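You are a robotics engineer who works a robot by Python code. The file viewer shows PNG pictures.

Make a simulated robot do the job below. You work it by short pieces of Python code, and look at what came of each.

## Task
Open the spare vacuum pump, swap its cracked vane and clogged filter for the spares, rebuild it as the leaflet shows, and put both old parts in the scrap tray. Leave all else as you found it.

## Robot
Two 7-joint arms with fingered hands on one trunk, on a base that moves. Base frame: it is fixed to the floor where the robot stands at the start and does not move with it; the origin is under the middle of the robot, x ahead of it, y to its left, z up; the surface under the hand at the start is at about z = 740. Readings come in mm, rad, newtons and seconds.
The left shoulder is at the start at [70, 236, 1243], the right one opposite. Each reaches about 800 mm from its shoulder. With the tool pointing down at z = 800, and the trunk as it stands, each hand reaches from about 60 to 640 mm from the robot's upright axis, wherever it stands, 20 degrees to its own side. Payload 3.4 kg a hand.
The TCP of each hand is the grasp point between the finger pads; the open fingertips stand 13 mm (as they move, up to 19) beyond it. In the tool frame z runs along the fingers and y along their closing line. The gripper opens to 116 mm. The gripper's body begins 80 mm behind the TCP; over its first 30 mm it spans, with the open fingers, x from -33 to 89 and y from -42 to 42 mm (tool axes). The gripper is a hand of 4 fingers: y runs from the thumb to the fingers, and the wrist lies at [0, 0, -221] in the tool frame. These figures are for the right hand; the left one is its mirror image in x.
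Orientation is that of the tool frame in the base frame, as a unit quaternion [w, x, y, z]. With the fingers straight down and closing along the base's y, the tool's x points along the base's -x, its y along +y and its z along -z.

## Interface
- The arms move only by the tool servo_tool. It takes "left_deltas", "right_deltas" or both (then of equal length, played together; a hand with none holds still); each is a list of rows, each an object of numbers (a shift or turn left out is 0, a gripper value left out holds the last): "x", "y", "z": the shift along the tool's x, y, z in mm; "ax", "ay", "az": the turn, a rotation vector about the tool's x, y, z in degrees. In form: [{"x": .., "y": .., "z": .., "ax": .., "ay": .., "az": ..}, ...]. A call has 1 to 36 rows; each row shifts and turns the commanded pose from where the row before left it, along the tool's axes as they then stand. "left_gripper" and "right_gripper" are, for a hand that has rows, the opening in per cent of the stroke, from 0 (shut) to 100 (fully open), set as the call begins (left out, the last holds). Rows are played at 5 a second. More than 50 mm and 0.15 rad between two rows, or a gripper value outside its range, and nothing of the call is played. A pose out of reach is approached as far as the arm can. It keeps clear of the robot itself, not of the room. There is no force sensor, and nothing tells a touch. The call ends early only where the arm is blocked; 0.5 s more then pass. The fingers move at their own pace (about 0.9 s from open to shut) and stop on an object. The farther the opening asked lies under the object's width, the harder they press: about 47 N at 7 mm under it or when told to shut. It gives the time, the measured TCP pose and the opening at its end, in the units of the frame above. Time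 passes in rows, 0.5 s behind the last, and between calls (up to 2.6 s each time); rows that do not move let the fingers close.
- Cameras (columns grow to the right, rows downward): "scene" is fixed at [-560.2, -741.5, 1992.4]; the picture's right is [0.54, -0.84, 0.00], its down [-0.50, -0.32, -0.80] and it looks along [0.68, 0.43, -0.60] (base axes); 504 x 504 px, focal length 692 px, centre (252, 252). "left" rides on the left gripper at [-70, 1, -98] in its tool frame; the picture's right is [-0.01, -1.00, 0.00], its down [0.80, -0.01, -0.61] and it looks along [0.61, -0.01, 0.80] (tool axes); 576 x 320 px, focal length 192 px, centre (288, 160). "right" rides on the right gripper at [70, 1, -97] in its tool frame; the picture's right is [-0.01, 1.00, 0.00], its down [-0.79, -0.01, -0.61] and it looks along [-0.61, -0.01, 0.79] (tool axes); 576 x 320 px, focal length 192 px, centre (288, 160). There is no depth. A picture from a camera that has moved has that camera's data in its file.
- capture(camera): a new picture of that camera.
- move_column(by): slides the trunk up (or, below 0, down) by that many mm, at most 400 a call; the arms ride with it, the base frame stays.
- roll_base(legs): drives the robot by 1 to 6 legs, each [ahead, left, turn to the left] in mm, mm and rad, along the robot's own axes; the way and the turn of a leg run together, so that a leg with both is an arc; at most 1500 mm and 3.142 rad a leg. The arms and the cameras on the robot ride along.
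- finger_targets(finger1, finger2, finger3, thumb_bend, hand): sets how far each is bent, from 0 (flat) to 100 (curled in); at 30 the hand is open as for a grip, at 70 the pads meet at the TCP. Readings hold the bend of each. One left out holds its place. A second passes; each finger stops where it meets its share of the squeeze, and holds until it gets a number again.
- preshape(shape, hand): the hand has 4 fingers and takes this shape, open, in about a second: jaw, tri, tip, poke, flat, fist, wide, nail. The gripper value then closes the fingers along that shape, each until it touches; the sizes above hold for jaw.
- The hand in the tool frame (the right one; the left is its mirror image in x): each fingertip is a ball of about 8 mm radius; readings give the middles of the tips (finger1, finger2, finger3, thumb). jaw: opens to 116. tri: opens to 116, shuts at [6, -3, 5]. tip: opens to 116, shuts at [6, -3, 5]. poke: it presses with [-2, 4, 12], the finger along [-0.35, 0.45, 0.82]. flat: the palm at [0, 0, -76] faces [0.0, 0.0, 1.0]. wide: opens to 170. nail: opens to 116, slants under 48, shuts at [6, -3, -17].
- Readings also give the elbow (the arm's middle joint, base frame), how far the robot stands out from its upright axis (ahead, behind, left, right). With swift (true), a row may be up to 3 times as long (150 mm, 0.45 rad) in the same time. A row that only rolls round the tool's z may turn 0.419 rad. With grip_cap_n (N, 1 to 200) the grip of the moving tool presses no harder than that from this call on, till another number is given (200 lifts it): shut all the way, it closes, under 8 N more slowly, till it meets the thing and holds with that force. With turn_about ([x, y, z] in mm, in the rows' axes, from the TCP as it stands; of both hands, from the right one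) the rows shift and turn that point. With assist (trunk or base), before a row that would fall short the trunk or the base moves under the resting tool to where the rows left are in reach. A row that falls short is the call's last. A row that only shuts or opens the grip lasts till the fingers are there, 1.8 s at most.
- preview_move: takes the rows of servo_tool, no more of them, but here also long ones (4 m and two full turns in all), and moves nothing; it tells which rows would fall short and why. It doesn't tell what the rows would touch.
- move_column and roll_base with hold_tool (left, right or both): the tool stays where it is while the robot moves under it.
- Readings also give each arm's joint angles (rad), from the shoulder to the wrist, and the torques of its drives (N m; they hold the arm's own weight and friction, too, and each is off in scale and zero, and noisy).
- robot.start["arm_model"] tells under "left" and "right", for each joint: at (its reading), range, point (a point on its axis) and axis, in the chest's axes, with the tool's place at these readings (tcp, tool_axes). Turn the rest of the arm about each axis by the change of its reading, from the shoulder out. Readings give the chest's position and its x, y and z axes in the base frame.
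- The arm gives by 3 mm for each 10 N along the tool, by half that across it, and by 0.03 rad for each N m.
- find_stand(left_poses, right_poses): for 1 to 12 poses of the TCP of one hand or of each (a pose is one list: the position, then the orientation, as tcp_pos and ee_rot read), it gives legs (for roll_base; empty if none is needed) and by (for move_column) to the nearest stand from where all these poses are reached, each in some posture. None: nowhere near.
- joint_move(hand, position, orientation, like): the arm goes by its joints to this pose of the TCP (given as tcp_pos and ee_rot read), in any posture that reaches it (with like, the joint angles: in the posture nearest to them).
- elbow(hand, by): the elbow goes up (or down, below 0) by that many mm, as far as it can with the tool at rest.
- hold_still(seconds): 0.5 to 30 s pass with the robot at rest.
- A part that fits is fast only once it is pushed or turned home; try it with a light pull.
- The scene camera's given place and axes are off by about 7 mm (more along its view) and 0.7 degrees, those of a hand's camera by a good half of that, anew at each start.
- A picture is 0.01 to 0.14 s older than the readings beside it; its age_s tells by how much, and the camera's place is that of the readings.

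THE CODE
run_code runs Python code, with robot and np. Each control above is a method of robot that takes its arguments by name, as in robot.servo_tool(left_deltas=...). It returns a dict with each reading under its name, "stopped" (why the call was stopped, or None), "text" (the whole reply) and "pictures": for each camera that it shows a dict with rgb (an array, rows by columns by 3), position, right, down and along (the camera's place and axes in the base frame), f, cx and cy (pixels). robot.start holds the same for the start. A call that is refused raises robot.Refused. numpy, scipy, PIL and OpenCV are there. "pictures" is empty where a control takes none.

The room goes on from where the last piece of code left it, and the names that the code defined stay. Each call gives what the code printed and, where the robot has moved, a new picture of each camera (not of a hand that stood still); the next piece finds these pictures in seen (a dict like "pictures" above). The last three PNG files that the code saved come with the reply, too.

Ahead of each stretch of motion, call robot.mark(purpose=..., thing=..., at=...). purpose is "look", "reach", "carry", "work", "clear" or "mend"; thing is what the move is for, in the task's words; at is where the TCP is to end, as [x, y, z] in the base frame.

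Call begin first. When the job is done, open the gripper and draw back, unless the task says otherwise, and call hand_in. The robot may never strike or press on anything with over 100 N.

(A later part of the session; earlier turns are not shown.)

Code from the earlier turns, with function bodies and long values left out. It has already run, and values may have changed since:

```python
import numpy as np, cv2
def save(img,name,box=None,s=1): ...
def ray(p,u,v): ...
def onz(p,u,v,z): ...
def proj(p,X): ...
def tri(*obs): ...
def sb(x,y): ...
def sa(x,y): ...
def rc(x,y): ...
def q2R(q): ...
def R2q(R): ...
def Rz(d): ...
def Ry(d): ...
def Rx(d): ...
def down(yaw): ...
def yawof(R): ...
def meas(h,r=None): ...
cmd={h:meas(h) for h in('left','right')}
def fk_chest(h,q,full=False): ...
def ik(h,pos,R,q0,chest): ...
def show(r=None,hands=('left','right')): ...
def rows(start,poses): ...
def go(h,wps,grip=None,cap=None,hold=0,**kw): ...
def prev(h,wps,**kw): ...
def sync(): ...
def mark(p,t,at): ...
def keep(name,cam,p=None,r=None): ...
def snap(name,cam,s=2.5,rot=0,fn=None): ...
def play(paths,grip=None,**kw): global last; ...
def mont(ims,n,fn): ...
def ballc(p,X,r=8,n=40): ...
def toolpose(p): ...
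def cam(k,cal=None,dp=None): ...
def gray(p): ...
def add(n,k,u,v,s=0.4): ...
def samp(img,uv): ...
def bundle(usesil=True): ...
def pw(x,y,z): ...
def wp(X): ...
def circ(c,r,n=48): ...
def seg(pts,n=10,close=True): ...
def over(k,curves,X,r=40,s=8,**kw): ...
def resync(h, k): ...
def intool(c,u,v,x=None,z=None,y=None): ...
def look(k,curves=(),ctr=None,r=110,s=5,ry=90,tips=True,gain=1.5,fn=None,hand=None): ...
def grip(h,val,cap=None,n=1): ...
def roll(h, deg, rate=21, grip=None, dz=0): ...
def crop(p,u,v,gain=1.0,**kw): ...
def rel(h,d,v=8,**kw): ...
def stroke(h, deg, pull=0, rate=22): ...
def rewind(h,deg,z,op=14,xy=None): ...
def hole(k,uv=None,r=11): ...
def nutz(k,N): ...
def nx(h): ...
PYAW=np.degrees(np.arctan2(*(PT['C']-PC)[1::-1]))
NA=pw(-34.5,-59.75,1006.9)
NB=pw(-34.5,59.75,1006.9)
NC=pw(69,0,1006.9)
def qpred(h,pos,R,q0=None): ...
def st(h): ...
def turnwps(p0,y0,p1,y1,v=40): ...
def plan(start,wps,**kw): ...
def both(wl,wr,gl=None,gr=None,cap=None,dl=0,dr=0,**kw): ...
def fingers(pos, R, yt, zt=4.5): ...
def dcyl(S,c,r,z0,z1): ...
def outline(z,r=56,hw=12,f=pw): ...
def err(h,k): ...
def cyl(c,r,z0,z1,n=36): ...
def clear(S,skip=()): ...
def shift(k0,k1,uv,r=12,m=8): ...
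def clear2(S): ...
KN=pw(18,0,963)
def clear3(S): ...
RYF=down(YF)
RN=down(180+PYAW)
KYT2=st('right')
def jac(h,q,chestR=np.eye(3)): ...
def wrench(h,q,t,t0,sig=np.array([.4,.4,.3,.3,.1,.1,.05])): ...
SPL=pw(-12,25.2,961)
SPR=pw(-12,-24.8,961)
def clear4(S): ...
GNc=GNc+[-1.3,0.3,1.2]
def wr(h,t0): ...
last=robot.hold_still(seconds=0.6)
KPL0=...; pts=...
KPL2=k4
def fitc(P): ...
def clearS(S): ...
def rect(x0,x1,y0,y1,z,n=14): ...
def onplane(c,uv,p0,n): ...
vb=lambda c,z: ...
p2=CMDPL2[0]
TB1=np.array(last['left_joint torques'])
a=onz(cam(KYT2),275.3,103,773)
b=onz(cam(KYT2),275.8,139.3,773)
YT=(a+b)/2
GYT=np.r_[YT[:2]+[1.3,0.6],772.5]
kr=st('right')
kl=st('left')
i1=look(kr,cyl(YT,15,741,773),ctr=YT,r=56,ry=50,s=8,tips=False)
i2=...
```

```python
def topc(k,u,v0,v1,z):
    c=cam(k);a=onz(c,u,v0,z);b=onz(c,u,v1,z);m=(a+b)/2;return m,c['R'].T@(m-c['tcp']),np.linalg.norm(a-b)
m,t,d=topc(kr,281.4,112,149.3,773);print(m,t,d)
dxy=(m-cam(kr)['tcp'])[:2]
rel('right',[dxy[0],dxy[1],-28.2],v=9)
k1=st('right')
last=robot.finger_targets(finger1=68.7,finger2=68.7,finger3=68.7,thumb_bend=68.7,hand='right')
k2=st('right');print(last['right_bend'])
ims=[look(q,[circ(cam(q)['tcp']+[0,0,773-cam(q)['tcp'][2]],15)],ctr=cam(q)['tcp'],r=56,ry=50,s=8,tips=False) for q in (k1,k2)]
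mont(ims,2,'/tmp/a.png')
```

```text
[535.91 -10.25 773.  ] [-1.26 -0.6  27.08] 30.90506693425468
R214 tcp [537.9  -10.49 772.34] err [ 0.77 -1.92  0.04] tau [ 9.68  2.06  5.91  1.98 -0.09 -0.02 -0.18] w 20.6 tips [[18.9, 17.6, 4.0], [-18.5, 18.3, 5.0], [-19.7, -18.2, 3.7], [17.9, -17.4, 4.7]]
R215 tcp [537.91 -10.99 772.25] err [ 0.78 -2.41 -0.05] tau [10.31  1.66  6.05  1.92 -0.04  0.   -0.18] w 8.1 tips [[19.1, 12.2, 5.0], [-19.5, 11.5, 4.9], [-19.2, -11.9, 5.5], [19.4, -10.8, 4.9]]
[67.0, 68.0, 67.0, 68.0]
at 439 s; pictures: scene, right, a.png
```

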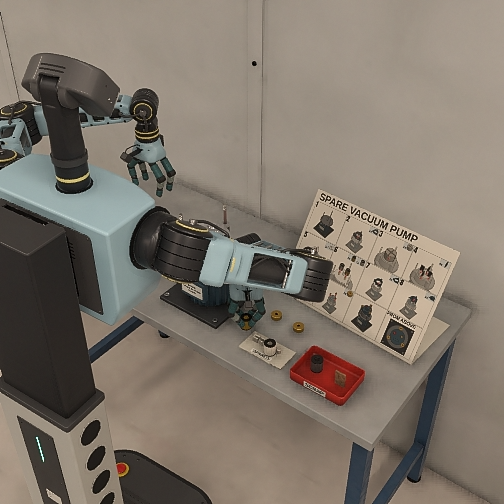

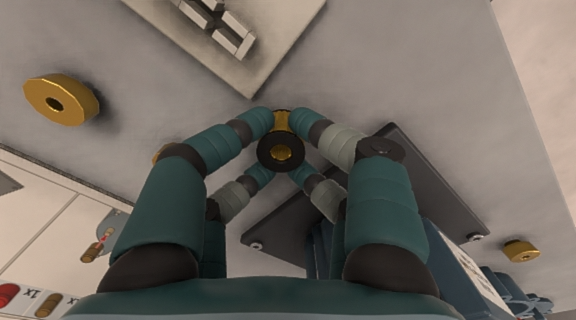

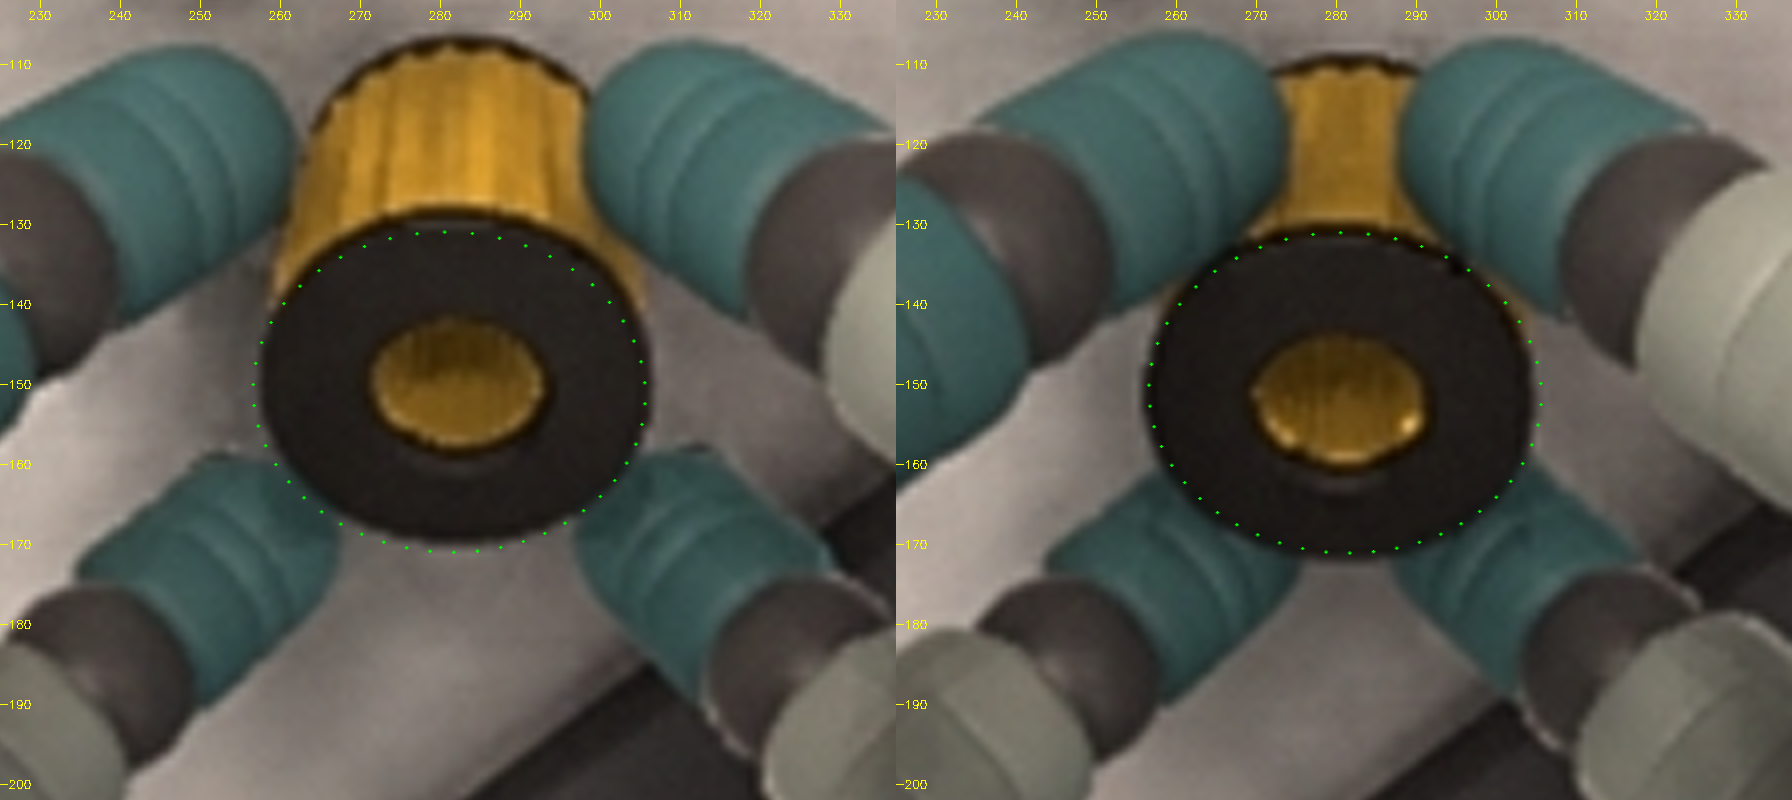

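```python
KF0=k2
mark('carry','yellow filter',np.r_[SPR[:2],974])
go('right',[cmd['right'],(cmd['right'][0]+[0,0,22],RYF,7)],vend=7)
k3=st('right');print(last['right_bend'],shift(KF0,k3,(281,152),r=14))
ims=[look(q,[circ(cam(q)['tcp']+[0,0,0.8],15),circ(cam(q)['tcp']+[0,0,-31.2],15)],ctr=cam(q)['tcp'],r=56,ry=50,s=8,tips=False) for q in (k2,k3)]
mont(ims,2,'/tmp/a.png')
```

```text
R216 tcp [537.26 -11.2  792.37] err [ 0.13 -2.62 -1.93] tau [10.63  1.5   6.3   1.8   0.05  0.1  -0.2 ] w 7.4 tips [[19.1, 12.2, 5.0], [-19.2, 10.1, 5.4], [-19.2, -11.9, 5.5], [18.9, -10.8, 4.0]]
[67.0, 69.0, 68.0, 67.0] [-0.33  0.72  0.9 ]
at 440 s; pictures: scene, right, a.png
```

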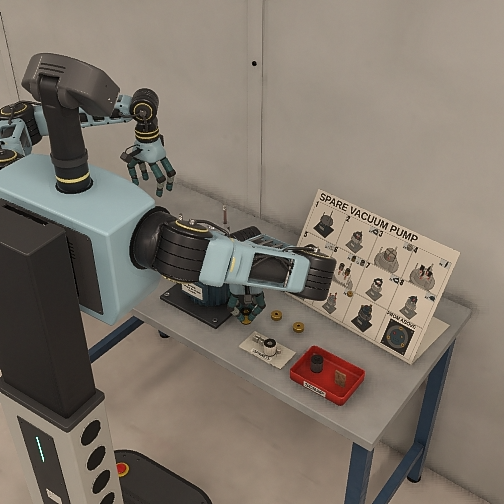

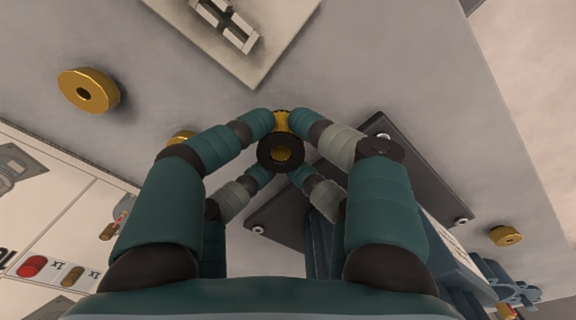

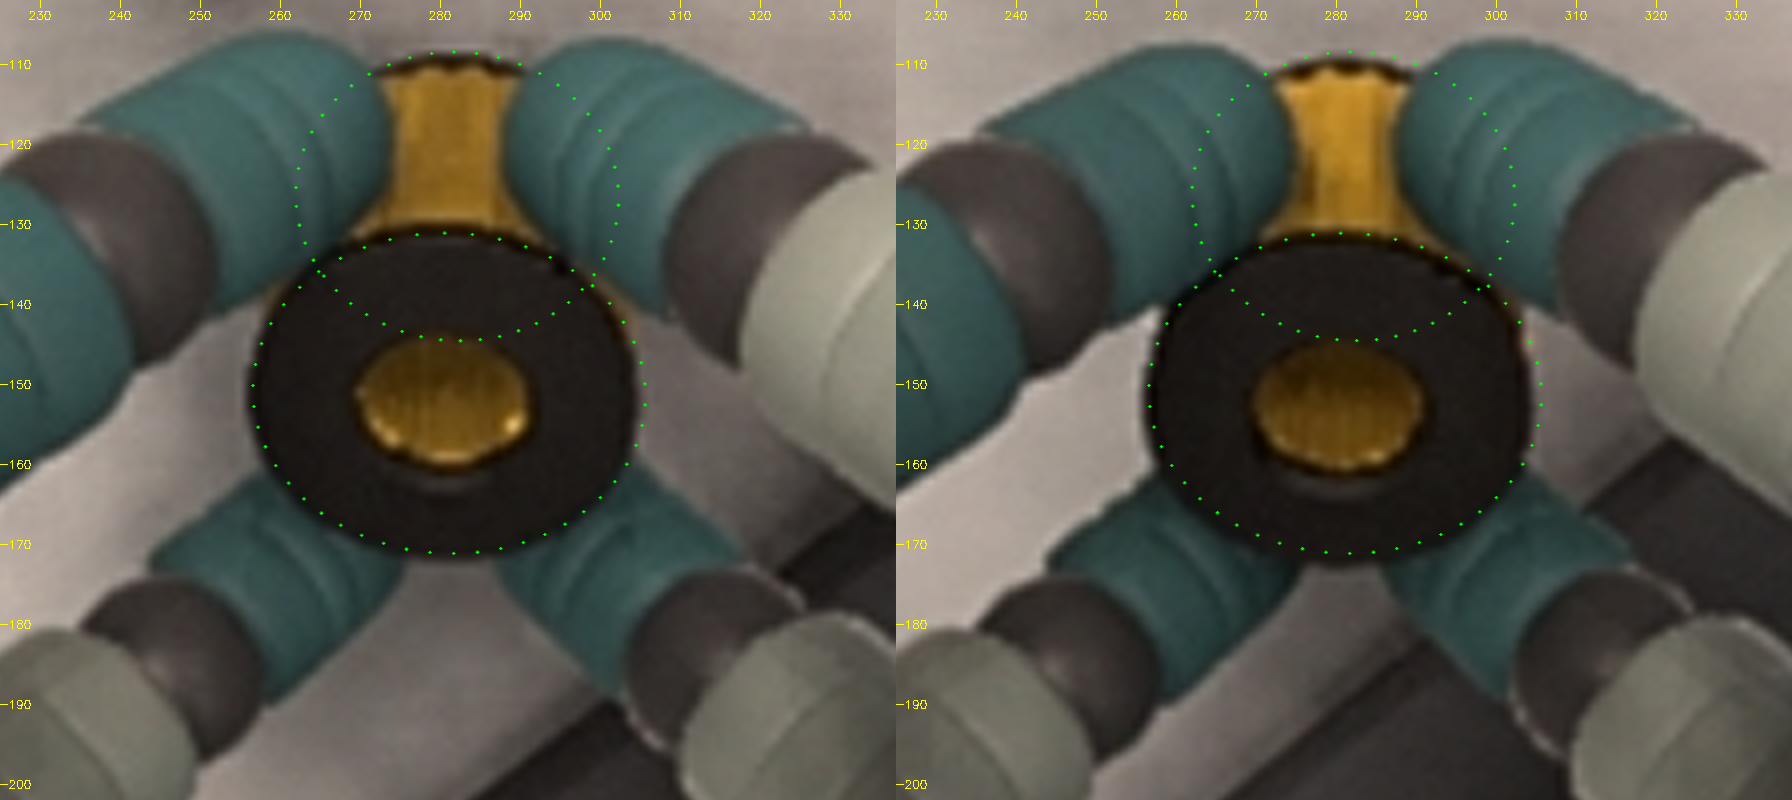

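```python
SPR=pw(-12.2,-25,961);SPL=pw(-12.2,25,961)
GR=np.r_[SPR[:2]+[0.7,0.8],998.5]
go('right',[(np.array([537,-8,960.]),RYF,28),(np.array([545,20,1042.]),RYF,26),(GR+[0,0,44],RYF,20),(GR,RYF,10)])
kr=st('right');kl=st('left');print(shift(KF0,kr,(281,152),r=14))
t=cam(kr)['tcp']
FM=[circ(t+[0,0,0.8],15),circ(t+[0,0,-31.2],15)]
i1=look(kr,FM+[circ(np.r_[SPR[:2],943],15)]+cyl(KN,13,943,963)+cyl(SPL,5.5,943,961)+[outline(943)],ctr=t+[0,0,-20],r=75,ry=66,s=6,tips=False)
i2=look(kl,FM+cyl(SPR,5.5,943,961),ctr=SPR,r=56,ry=50,s=8,tips=False)
mont([i1,i2],2,'/tmp/a.png')
```

```text
R217 tcp [576.44 116.53 997.03] err [-0.68 -0.99 -1.47] tau [12.12  0.55  7.05  1.01 -0.1  -0.05 -0.12] w 7.2 tips [[19.1, 12.2, 5.0], [-19.2, 10.1, 5.4], [-19.2, -11.9, 5.5], [18.9, -10.8, 4.0]]
L218 tcp [ 592.51  320.6  1034.73] err [-1.49  0.6   0.73] tau [11.94 -0.08  8.98  0.21  0.04  0.07  0.02] w 66.3 tips [[-18.3, 41.1, 3.6], [19.4, 42.5, 4.6], [18.8, -41.8, 3.9], [-17.5, -41.7, 4.5]]
[0.02 0.95 0.8 ]
at 444 s; pictures: scene, right, a.png
```

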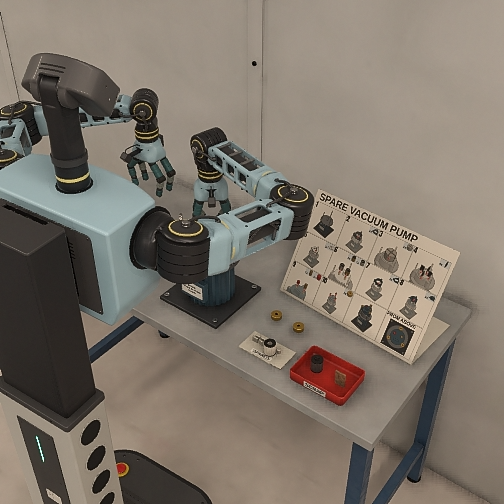

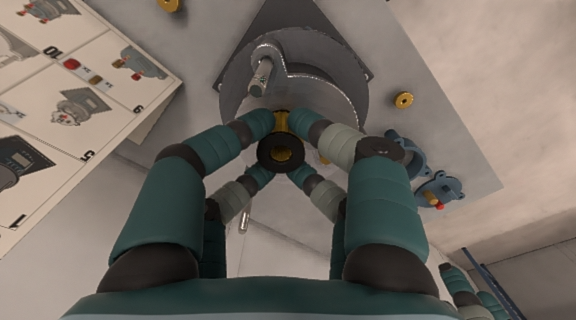

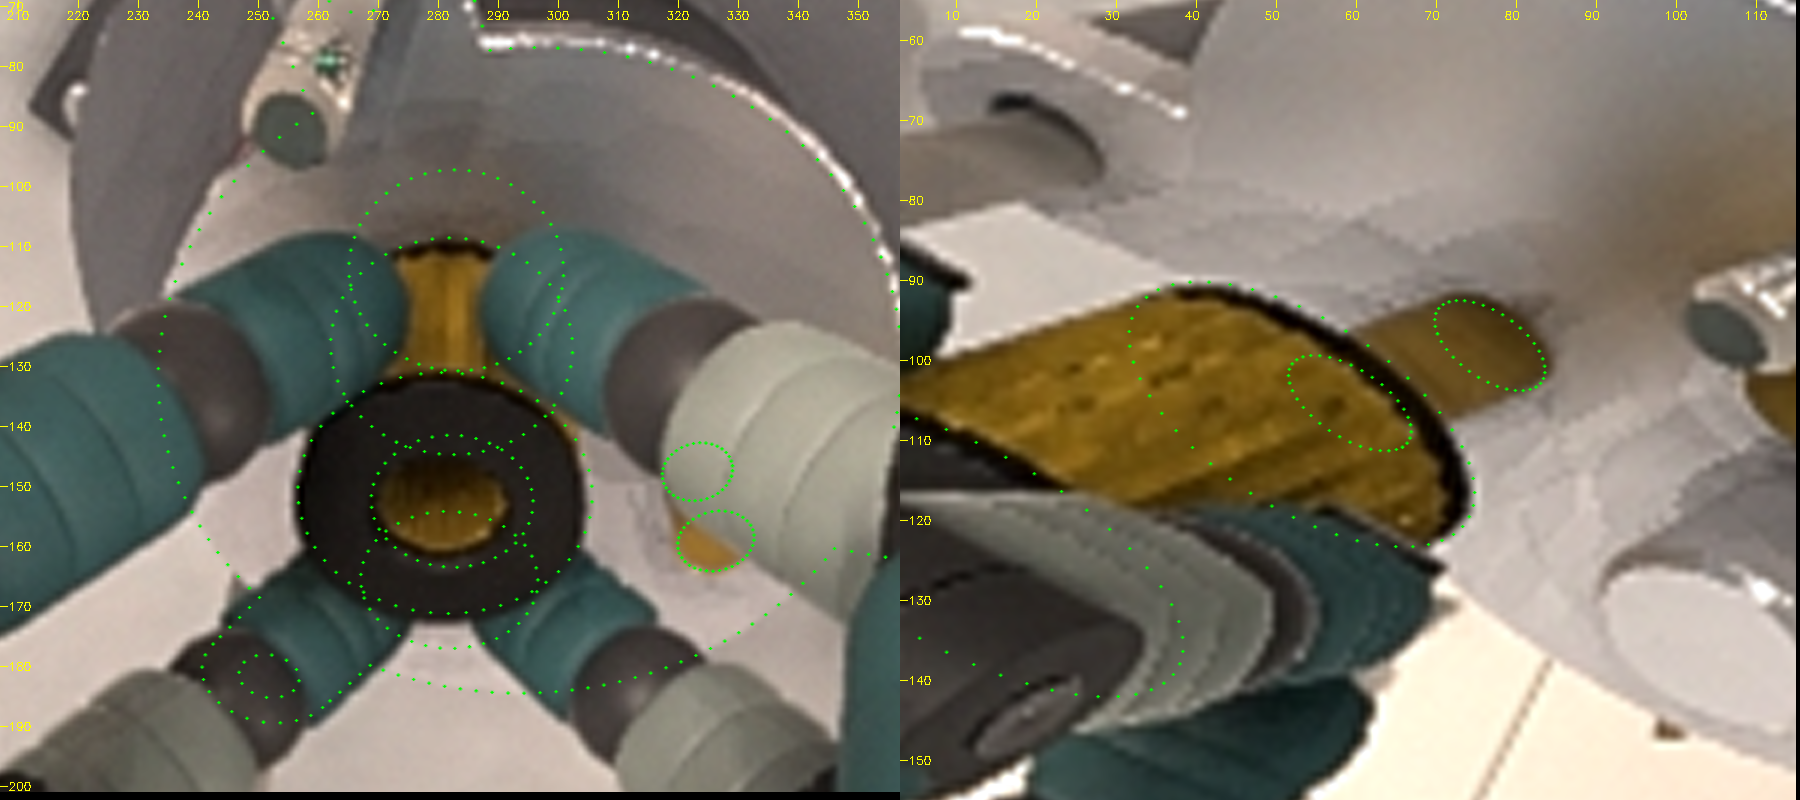

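```python
TR0=np.array(last['right_joint torques']);KF1=kr
GR=GR+[-0.8,-0.3,0]
go('right',[(GR+[0,0,-3],RYF,2.5),(GR+[0,0,-13],RYF,3.5)],vend=3.5)
k1=st('right');s1=shift(KF1,k1,(281,152),r=14);print(s1,wr('right',TR0))
if abs(s1[1])<1.8 and abs(s1[0])<1.8:
    go('right',[(np.r_[GR[:2],974.3],RYF,4)],hold=1)
    k1=st('right');print(shift(KF1,k1,(281,152),r=14),wr('right',TR0))
kl=st('left')
i1=look(k1,cyl(SPR,15,943,975),ctr=cam(k1)['tcp']+[0,0,-10],r=56,ry=50,s=8,tips=False)
i2=look(kl,cyl(SPR,15,943,975),ctr=SPR,r=56,ry=50,s=8,tips=False)
mont([i1,i2],2,'/tmp/a.png')
```

```text
R219 tcp [574.33 116.06 985.42] err [-1.99 -1.16 -0.08] tau [12.41  0.44  6.86  0.7   0.04  0.18 -0.18] w 7.2 tips [[19.1, 12.2, 5.0], [-18.4, 9.8, 4.7], [-19.2, -11.9, 5.5], [18.9, -10.8, 4.0]]
[0.05 0.25 0.93] [ 0.36  0.73 -0.51  0.03 -0.08 -0.05]
R220 tcp [575.11 115.24 973.15] err [-1.21 -1.97 -1.15] tau [11.53  0.89  6.46  1.    0.05  0.19 -0.12] w 7.0 tips [[19.1, 12.2, 5.0], [-18.4, 9.8, 4.7], [-19.2, -11.9, 5.5], [19.2, -9.6, 3.6]]
[-0.33  0.61  0.84] [ 0.84  0.97  0.98 -0.02 -0.02  0.  ]
L221 tcp [ 592.41  320.8  1034.78] err [-1.59  0.8   0.78] tau [11.59 -0.24  9.12  0.11  0.07  0.04 -0.07] w 66.3 tips [[-18.3, 41.1, 3.6], [19.4, 42.5, 4.6], [18.8, -41.8, 3.9], [-17.5, -41.7, 4.5]]
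at 447 s; pictures: scene, right, a.png
```

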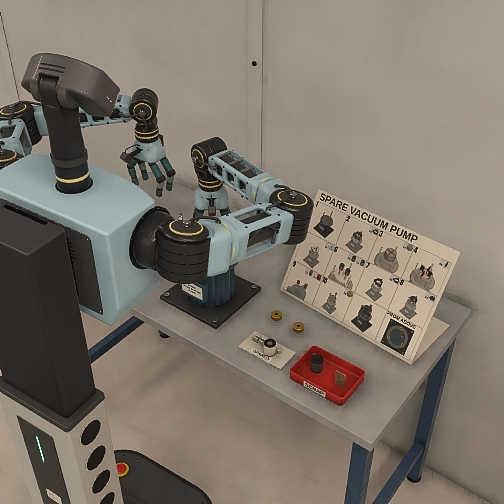

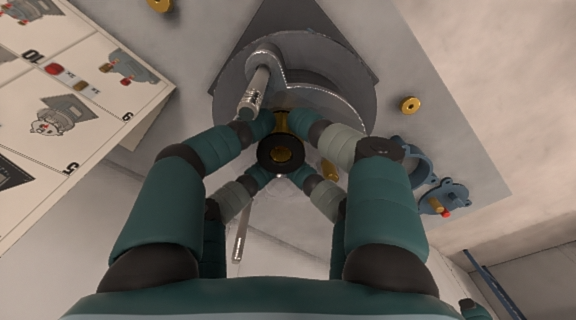

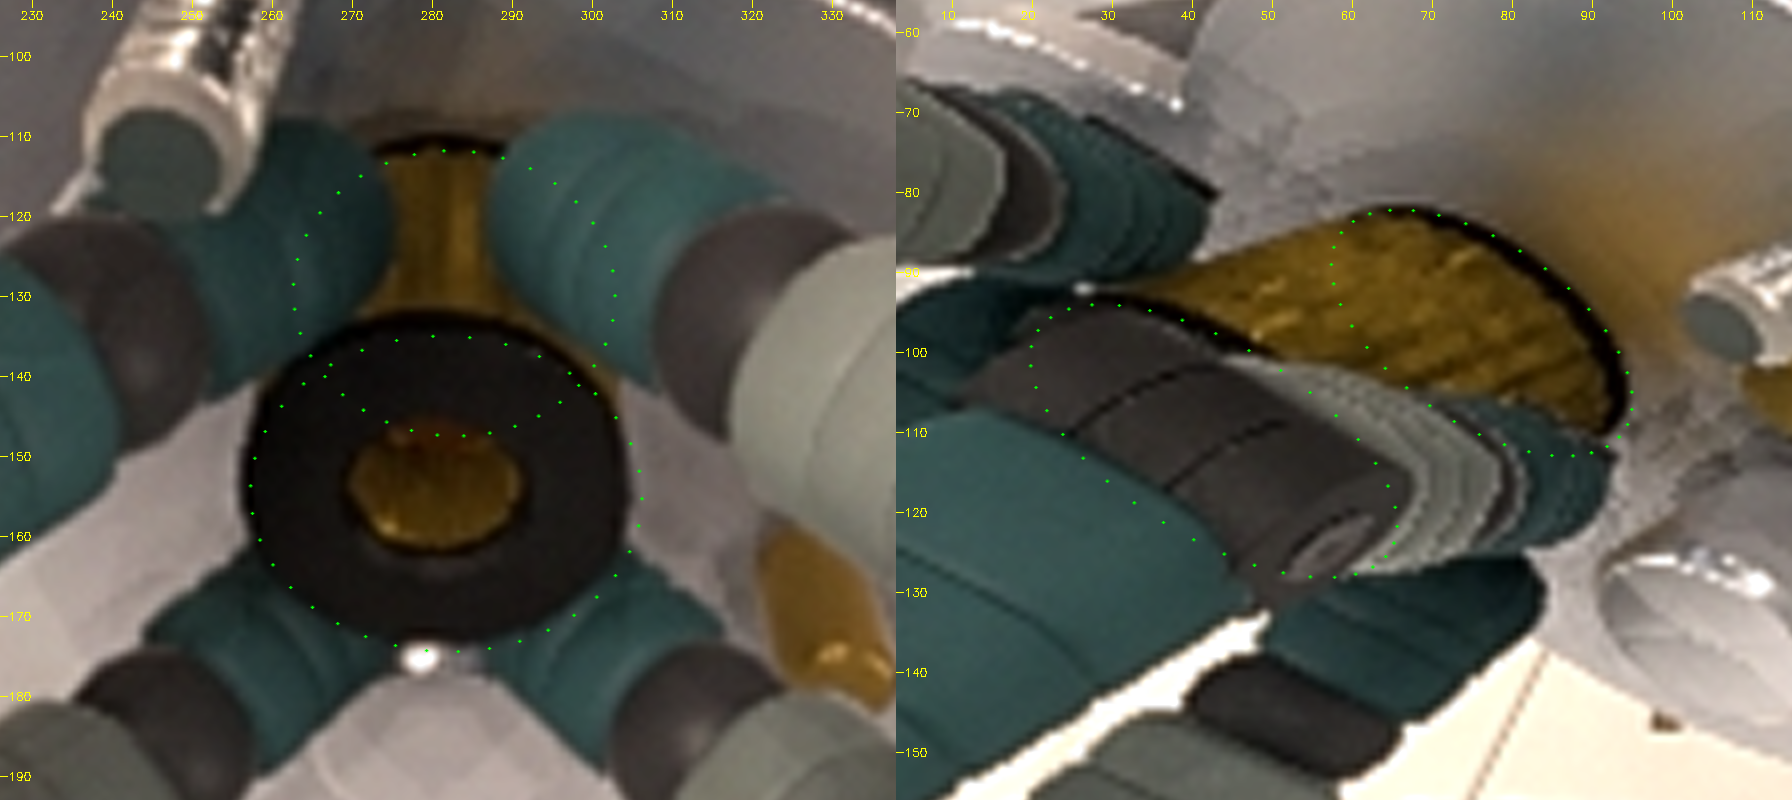

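```python
def clear5(S):
    ob=dict(FR=(SPR,15,943,975),KN=(KN,13,943,963),A=(NA,4,900,1002),B=(NB,4,900,1002),C=(NC,4,900,1002))
    return {n:round(float(dcyl(S,*o)),1) for n,o in ob.items()}
for yw in (110,120,125,130,138): print(yw,[clear5(fingers(np.r_[SPL[:2],974],down(yw+PYAW),yt)) for yt in (16,10.5)])
mark('clear','yellow filter',np.r_[GR[:2],1025])
go('right',[cmd['right']],grip=15,hold=2)
k1=st('right')
rel('right',[0,0,30],v=9,vend=9)
k2=st('right');kl=st('left')
i1=look(k2,cyl(SPR,15,943,975),ctr=np.r_[SPR[:2],965],r=56,ry=50,s=8,tips=False)
i2=look(kl,cyl(SPR,15,943,975),ctr=SPR,r=56,ry=50,s=8,tips=False)
mont([i1,i2],2,'/tmp/a.png')
```

```text
110 [{'FR': 5.0, 'KN': -0.9, 'A': 40.3, 'B': 10.6, 'C': 28.7}, {'FR': 5.1, 'KN': 0.1, 'A': 40.9, 'B': 9.5, 'C': 31.2}]
120 [{'FR': 1.8, 'KN': 0.3, 'A': 34.6, 'B': 14.5, 'C': 33.1}, {'FR': 3.4, 'KN': 0.4, 'A': 36.3, 'B': 12.0, 'C': 34.5}]
125 [{'FR': 0.6, 'KN': 1.5, 'A': 32.3, 'B': 14.7, 'C': 36.0}, {'FR': 2.9, 'KN': 0.9, 'A': 34.6, 'B': 12.1, 'C': 36.8}]
130 [{'FR': -0.3, 'KN': 2.9, 'A': 30.6, 'B': 12.6, 'C': 39.1}, {'FR': 2.7, 'KN': 1.7, 'A': 33.4, 'B': 10.8, 'C': 39.5}]
138 [{'FR': -0.8, 'KN': 5.6, 'A': 29.2, 'B': 9.6, 'C': 44.2}, {'FR': 3.1, 'KN': 3.3, 'A': 32.6, 'B': 8.9, 'C': 44.2}]
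R222 tcp [574.7  114.84 972.74] err [-1.61 -2.37 -1.56] tau [12.42 -0.11  7.06  0.65 -0.02  0.02 -0.17] w 17.5 tips [[19.7, 16.8, 5.0], [-19.3, 15.5, 4.2], [-18.9, -17.5, 4.8], [19.4, -15.3, 3.8]]
R223 tcp [ 573.94  115.32 1003.52] err [-2.38 -1.9  -0.78] tau [12.74 -0.18  7.14  0.12  0.06  0.12 -0.2 ] w 17.5 tips [[19.7, 16.8, 5.0], [-19.2, 17.1, 5.1], [-18.9, -17.5, 4.8], [19.4, -15.3, 3.8]]
L224 tcp [ 592.41  320.6  1034.83] err [-1.59  0.6   0.83] tau [11.85 -0.29  9.07 -0.12  0.03  0.01 -0.01] w 66.3 tips [[-18.3, 41.1, 3.6], [19.4, 42.5, 4.6], [18.8, -41.8, 3.9], [-17.5, -41.7, 4.5]]
at 450 s; pictures: scene, right, a.png
```

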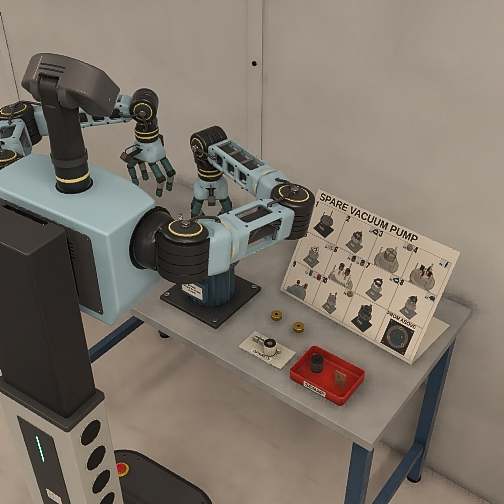

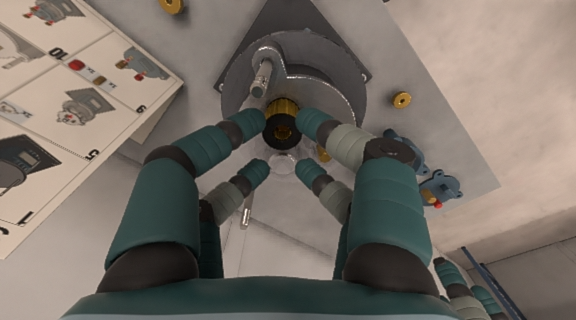

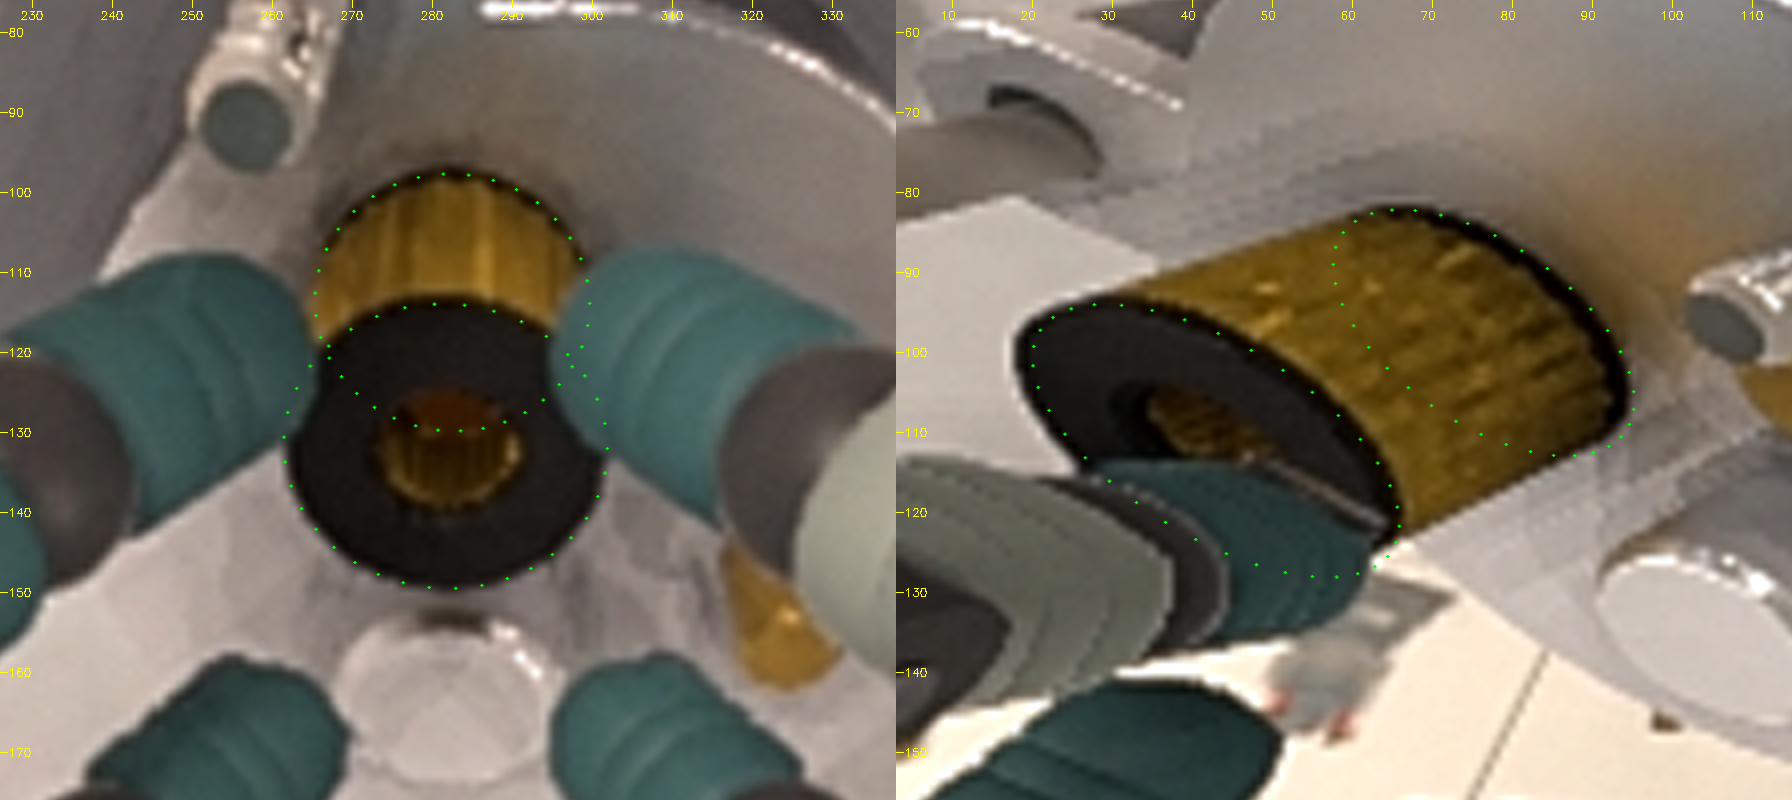

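```python
RWF=down(132+PYAW)
WF=np.array([486.7,-114.6,775.])
mark('reach','spare filter',WF)
GW=WF+[1.3,1.0,0]
go('right',[(np.r_[GR[:2],1026],RYF,16),(np.array([535,20,1020.]),down(60),28),(np.array([495,-90,900.]),down(108),30),(GW+[0,0,60],RWF,22),(GW+[0,0,28],RWF,12)],grip=17)
kr=st('right')
look(kr,cyl(WF,15,743,775),ctr=WF,r=80,ry=62,s=8,tips=False,gain=1.2,fn='/tmp/a.png');
```

```text
R225 tcp [ 487.13 -116.31  801.11] err [-0.87 -2.71 -1.89] tau [ 5.45  3.2   7.89  2.2  -0.12  0.15 -0.22] w 20.7 tips [[19.4, 18.8, 5.1], [-19.2, 17.7, 5.6], [-18.9, -17.1, 4.8], [18.7, -17.8, 4.1]]
at 456 s; pictures: scene, right, a.png
```

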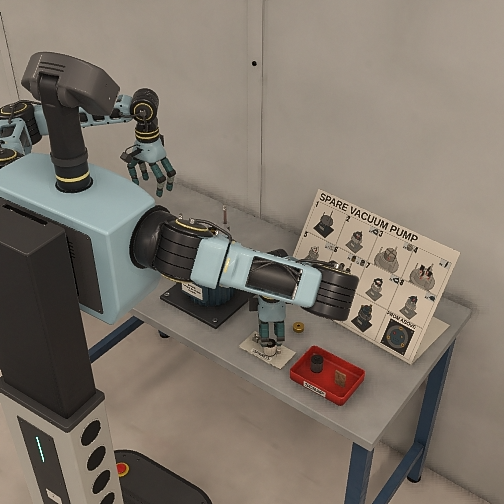

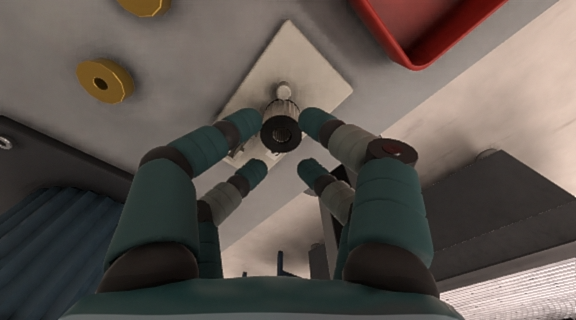

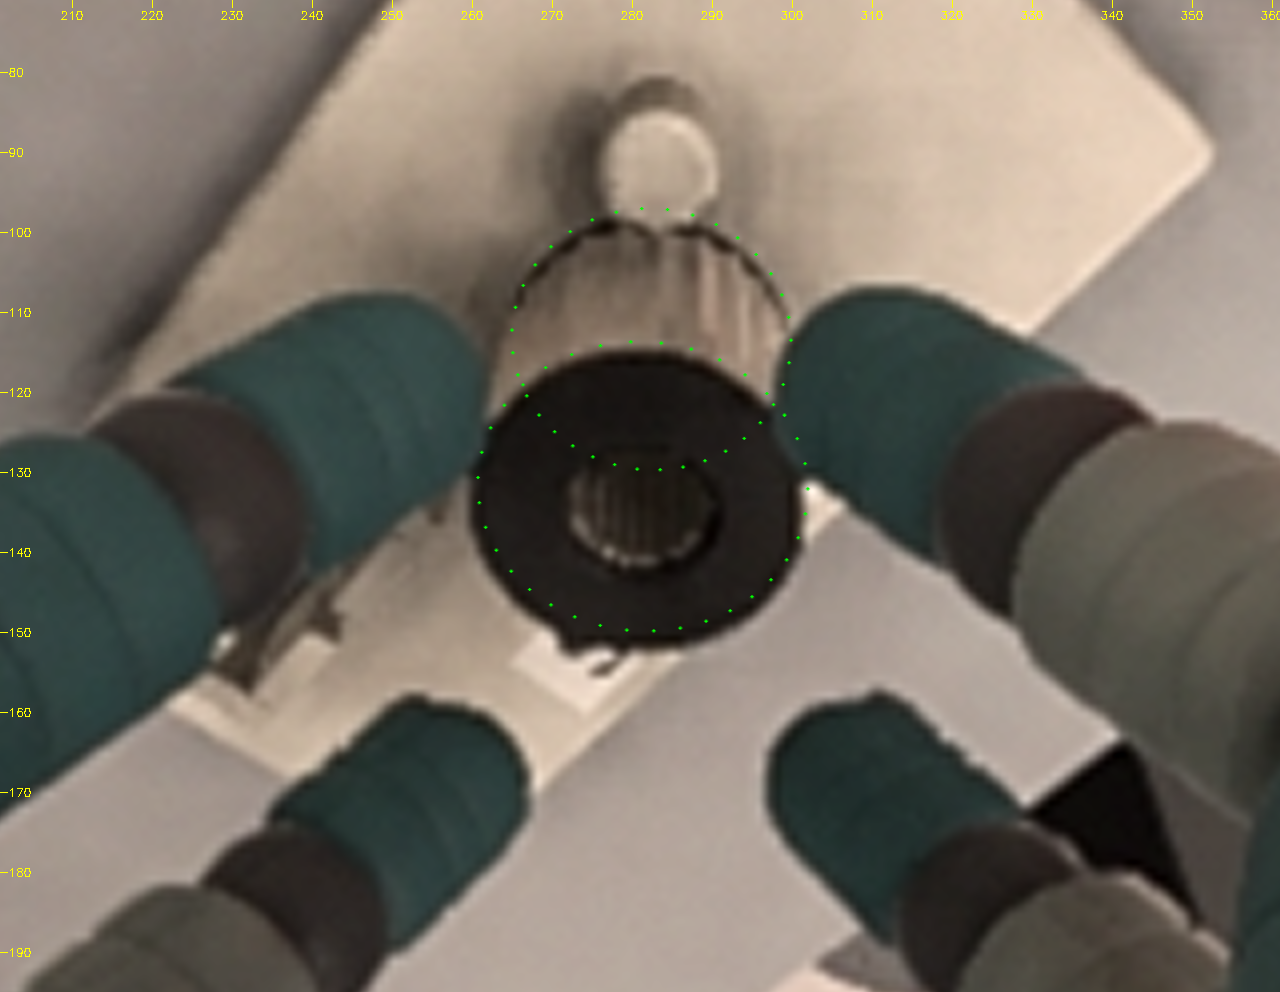

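```python
m,t,d=topc(kr,280.8,114.7,152,775.8);print(m,t,d)
dxy=(m-cam(kr)['tcp'])[:2]*0.8
rel('right',[dxy[0],dxy[1],-26.3],v=9)
k1=st('right')
last=robot.finger_targets(finger1=68.7,finger2=68.7,finger3=68.7,thumb_bend=68.7,hand='right')
k2=st('right');KF0=k2
mark('carry','spare filter',np.r_[SPL[:2],974])
go('right',[cmd['right'],(cmd['right'][0]+[0,0,22],RWF,7)],vend=7)
k3=st('right');print(last['right_bend'],shift(KF0,k3,(281,152),r=14))
ims=[look(q,[circ(cam(q)['tcp']+[0,0,0.8],15),circ(cam(q)['tcp']+[0,0,-31.2],15)],ctr=cam(q)['tcp'],r=47,ry=50,s=7,tips=False) for q in (k1,k2,k3)]
mont(ims,3,'/tmp/a.png')
```

```text
[ 486.42 -113.62  775.8 ] [-2.51 -1.03 25.32] 31.113182522096746
R226 tcp [ 485.92 -113.39  775.27] err [-1.52 -1.94 -1.43] tau [ 7.64  3.57  5.28  1.92 -0.1  -0.07 -0.12] w 20.7 tips [[19.4, 18.8, 5.1], [-19.2, 17.7, 5.6], [-18.9, -17.1, 4.8], [18.7, -17.8, 4.1]]
R227 tcp [ 485.79 -113.33  775.32] err [-1.65 -1.88 -1.38] tau [ 7.9   3.41  5.52  1.9  -0.05  0.02 -0.14] w 8.9 tips [[19.3, 13.0, 4.5], [-18.9, 13.2, 5.7], [-18.9, -12.4, 5.3], [19.3, -11.3, 4.8]]
R228 tcp [ 485.63 -112.15  797.06] err [-1.81 -0.71 -1.64] tau [ 8.42  3.57  6.12  1.58  0.03  0.   -0.18] w 7.8 tips [[18.2, 10.3, 5.5], [-19.5, 11.4, 5.9], [-18.9, -10.9, 4.1], [19.3, -11.3, 4.8]]
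[68.0, 68.0, 68.0, 68.0] [-0.2  -0.61  0.85]
at 459 s; pictures: scene, right, a.png
```

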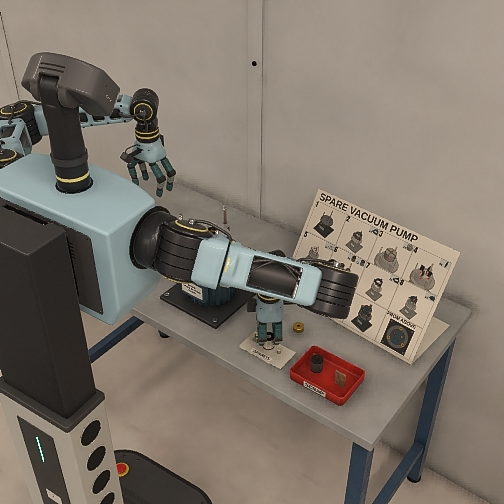

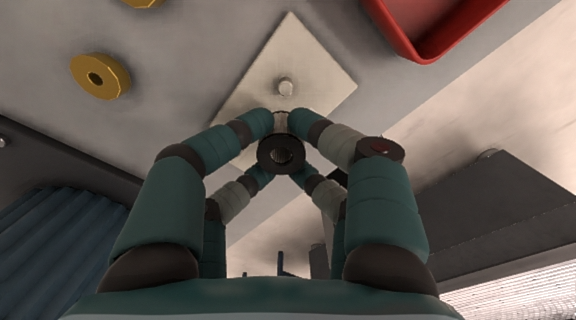

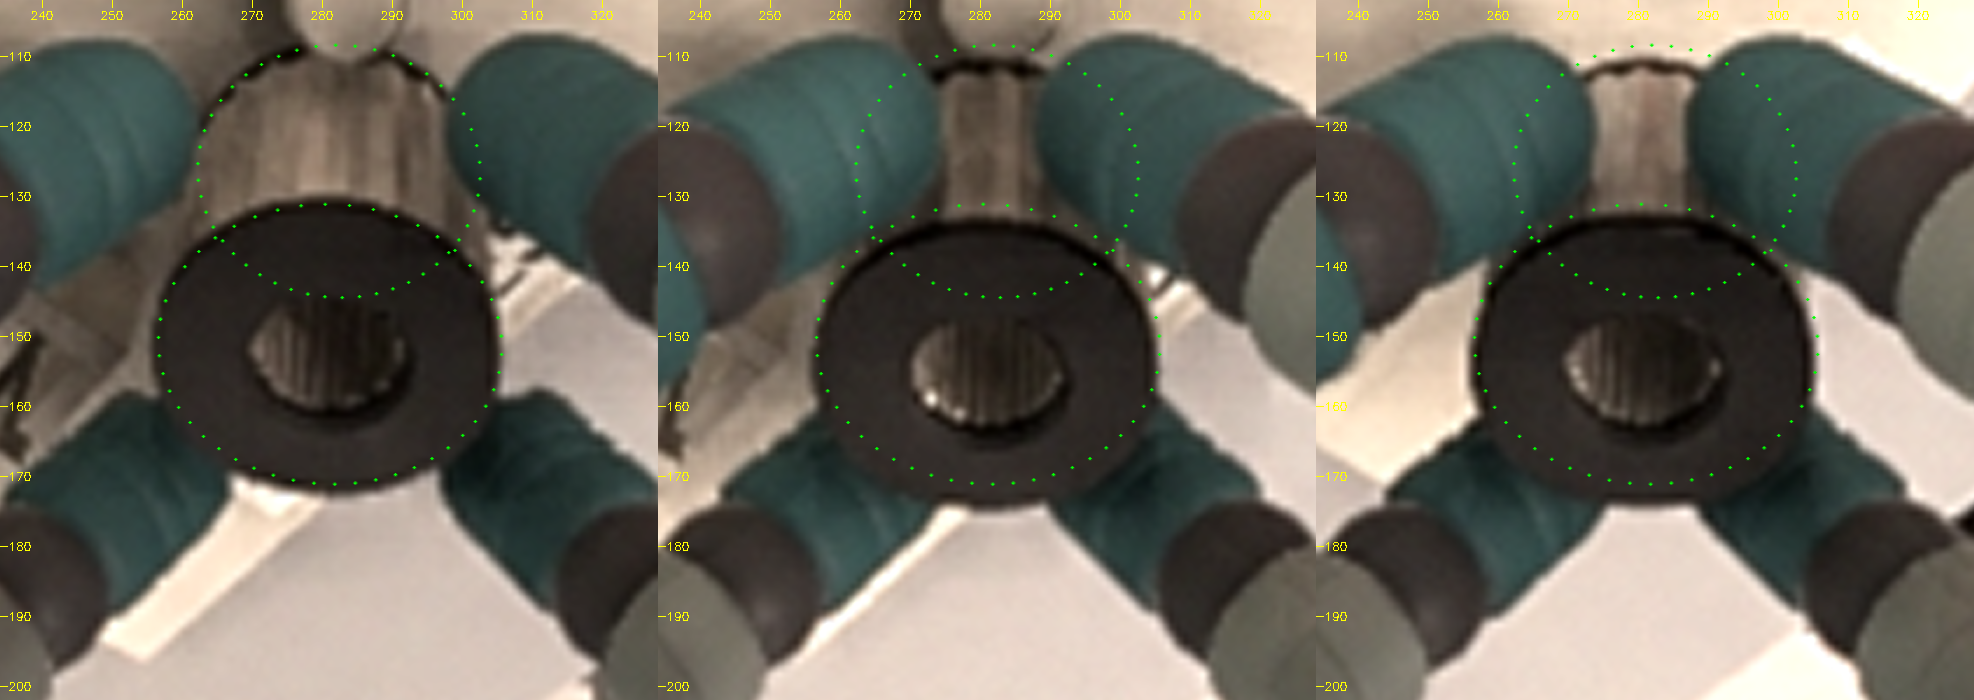

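```python
OFF=RWF@[-1.7,0,0]
GL=np.r_[(SPL-OFF)[:2]+[0.6,0.9],998.5]
go('right',[(np.array([492,-100,930.]),RWF,28),(np.array([530,10,1044.]),RWF,28),(GL+[0,0,45],RWF,22),(GL,RWF,10)])
kr=st('right');kl=st('left');print(shift(KF0,kr,(281,152),r=14))
t=cam(kr)['tcp']+OFF
FM=[circ(t+[0,0,0.8],15),circ(t+[0,0,-31.2],15)]
print(t-SPL)
i1=look(kr,FM+cyl(KN,13,943,963)+cyl(SPR,15,943,975)+[outline(943)],ctr=t+[0,0,-20],r=75,ry=66,s=6,tips=False)
i2=look(kl,FM+cyl(SPL,5.5,943,961),ctr=SPL,r=56,ry=50,s=8,tips=False)
mont([i1,i2],2,'/tmp/a.png')
```

```text
R229 tcp [580.37 164.55 998.53] err [-1.27 -1.59  0.03] tau [13.21  0.61  7.07  0.47 -0.04  0.05 -0.18] w 6.4 tips [[18.2, 10.3, 5.5], [-19.1, 11.5, 5.6], [-18.9, -9.6, 4.6], [18.3, -10.9, 5.2]]
L230 tcp [ 592.9   320.96 1034.47] err [-1.1   0.96  0.47] tau [11.69 -0.2   8.98  0.09  0.04  0.04  0.04] w 66.3 tips [[-18.3, 41.1, 3.6], [19.4, 42.5, 4.6], [18.8, -41.8, 3.9], [-17.5, -41.7, 4.5]]
[ 0.64 -0.42  0.79]
[-0.67 -0.69 37.53]
at 465 s; pictures: scene, right, a.png
```

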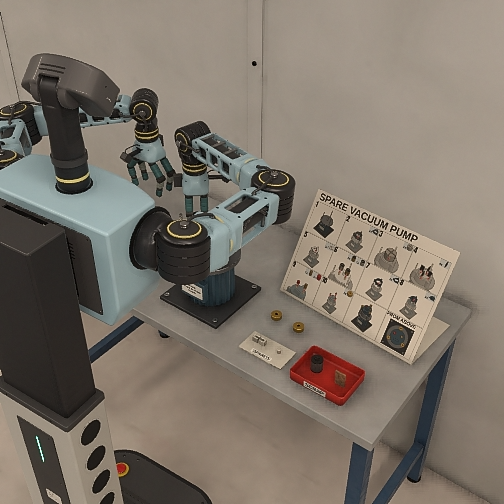

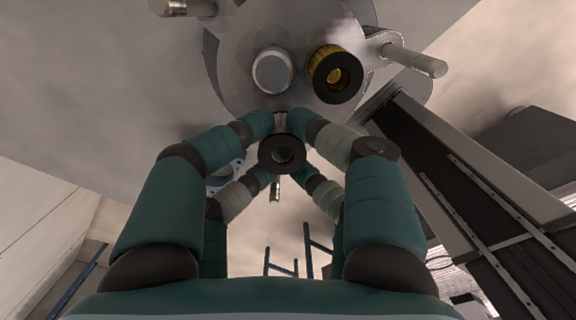

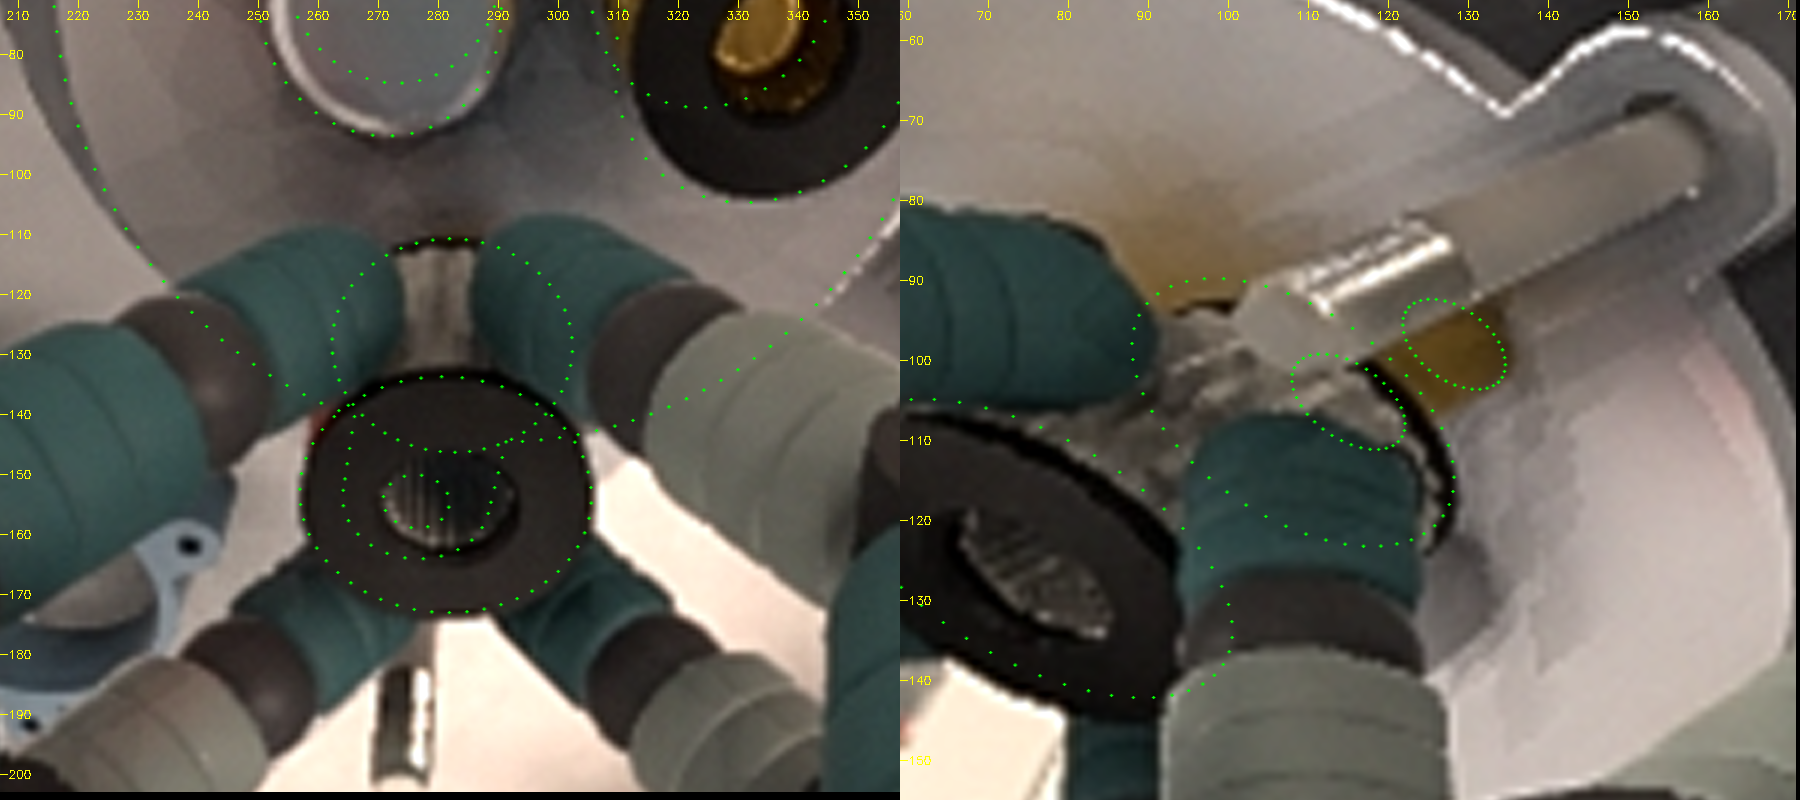

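```python
TR0=np.array(last['right_joint torques']);KF1=kr
GL=GL+[-0.9,-0.3,0]
go('right',[(GL+[0,0,-3],RWF,2.5),(GL+[0,0,-14],RWF,3.5)],vend=3.5)
k1=st('right');s1=shift(KF1,k1,(281,154),r=14);print(s1,wr('right',TR0))
if abs(s1[1])<1.8 and abs(s1[0])<1.8:
    go('right',[(np.r_[GL[:2],973.6],RWF,4)],hold=1)
    k1=st('right');print(shift(KF1,k1,(281,154),r=14),wr('right',TR0))
kl=st('left')
i1=look(k1,cyl(SPL,15,943,975),ctr=cam(k1)['tcp']+[0,0,-10],r=56,ry=50,s=8,tips=False)
i2=look(kl,cyl(SPL,15,943,975),ctr=SPL,r=56,ry=50,s=8,tips=False)
mont([i1,i2],2,'/tmp/a.png')
```

```text
R231 tcp [579.42 164.92 982.9 ] err [-1.31 -0.92 -1.6 ] tau [12.21  0.05  6.8   0.81 -0.11 -0.02 -0.11] w 6.4 tips [[18.2, 10.3, 5.5], [-19.1, 11.5, 5.6], [-18.9, -9.6, 4.6], [18.3, -10.9, 5.2]]
[-0.04  0.    0.95] [ 0.4  -0.86  1.72  0.08  0.11  0.06]
R232 tcp [579.71 164.15 972.99] err [-1.02 -1.7  -0.61] tau [11.98  1.23  6.2   0.13 -0.22  0.33 -0.16] w 6.4 tips [[18.2, 10.3, 5.5], [-19.1, 11.5, 5.6], [-19.5, -11.2, 5.6], [18.3, -10.9, 5.2]]
[-1.48  0.12  0.8 ] [-0.26  1.22  2.57  0.02  0.02  0.02]
L233 tcp [ 592.85  321.26 1034.47] err [-1.15  1.26  0.47] tau [11.8  -0.58  8.85 -0.23  0.08  0.07  0.01] w 66.3 tips [[-18.3, 41.1, 3.6], [19.4, 42.5, 4.6], [18.8, -41.8, 3.9], [-17.5, -41.7, 4.5]]
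at 467 s; pictures: scene, right, a.png
```

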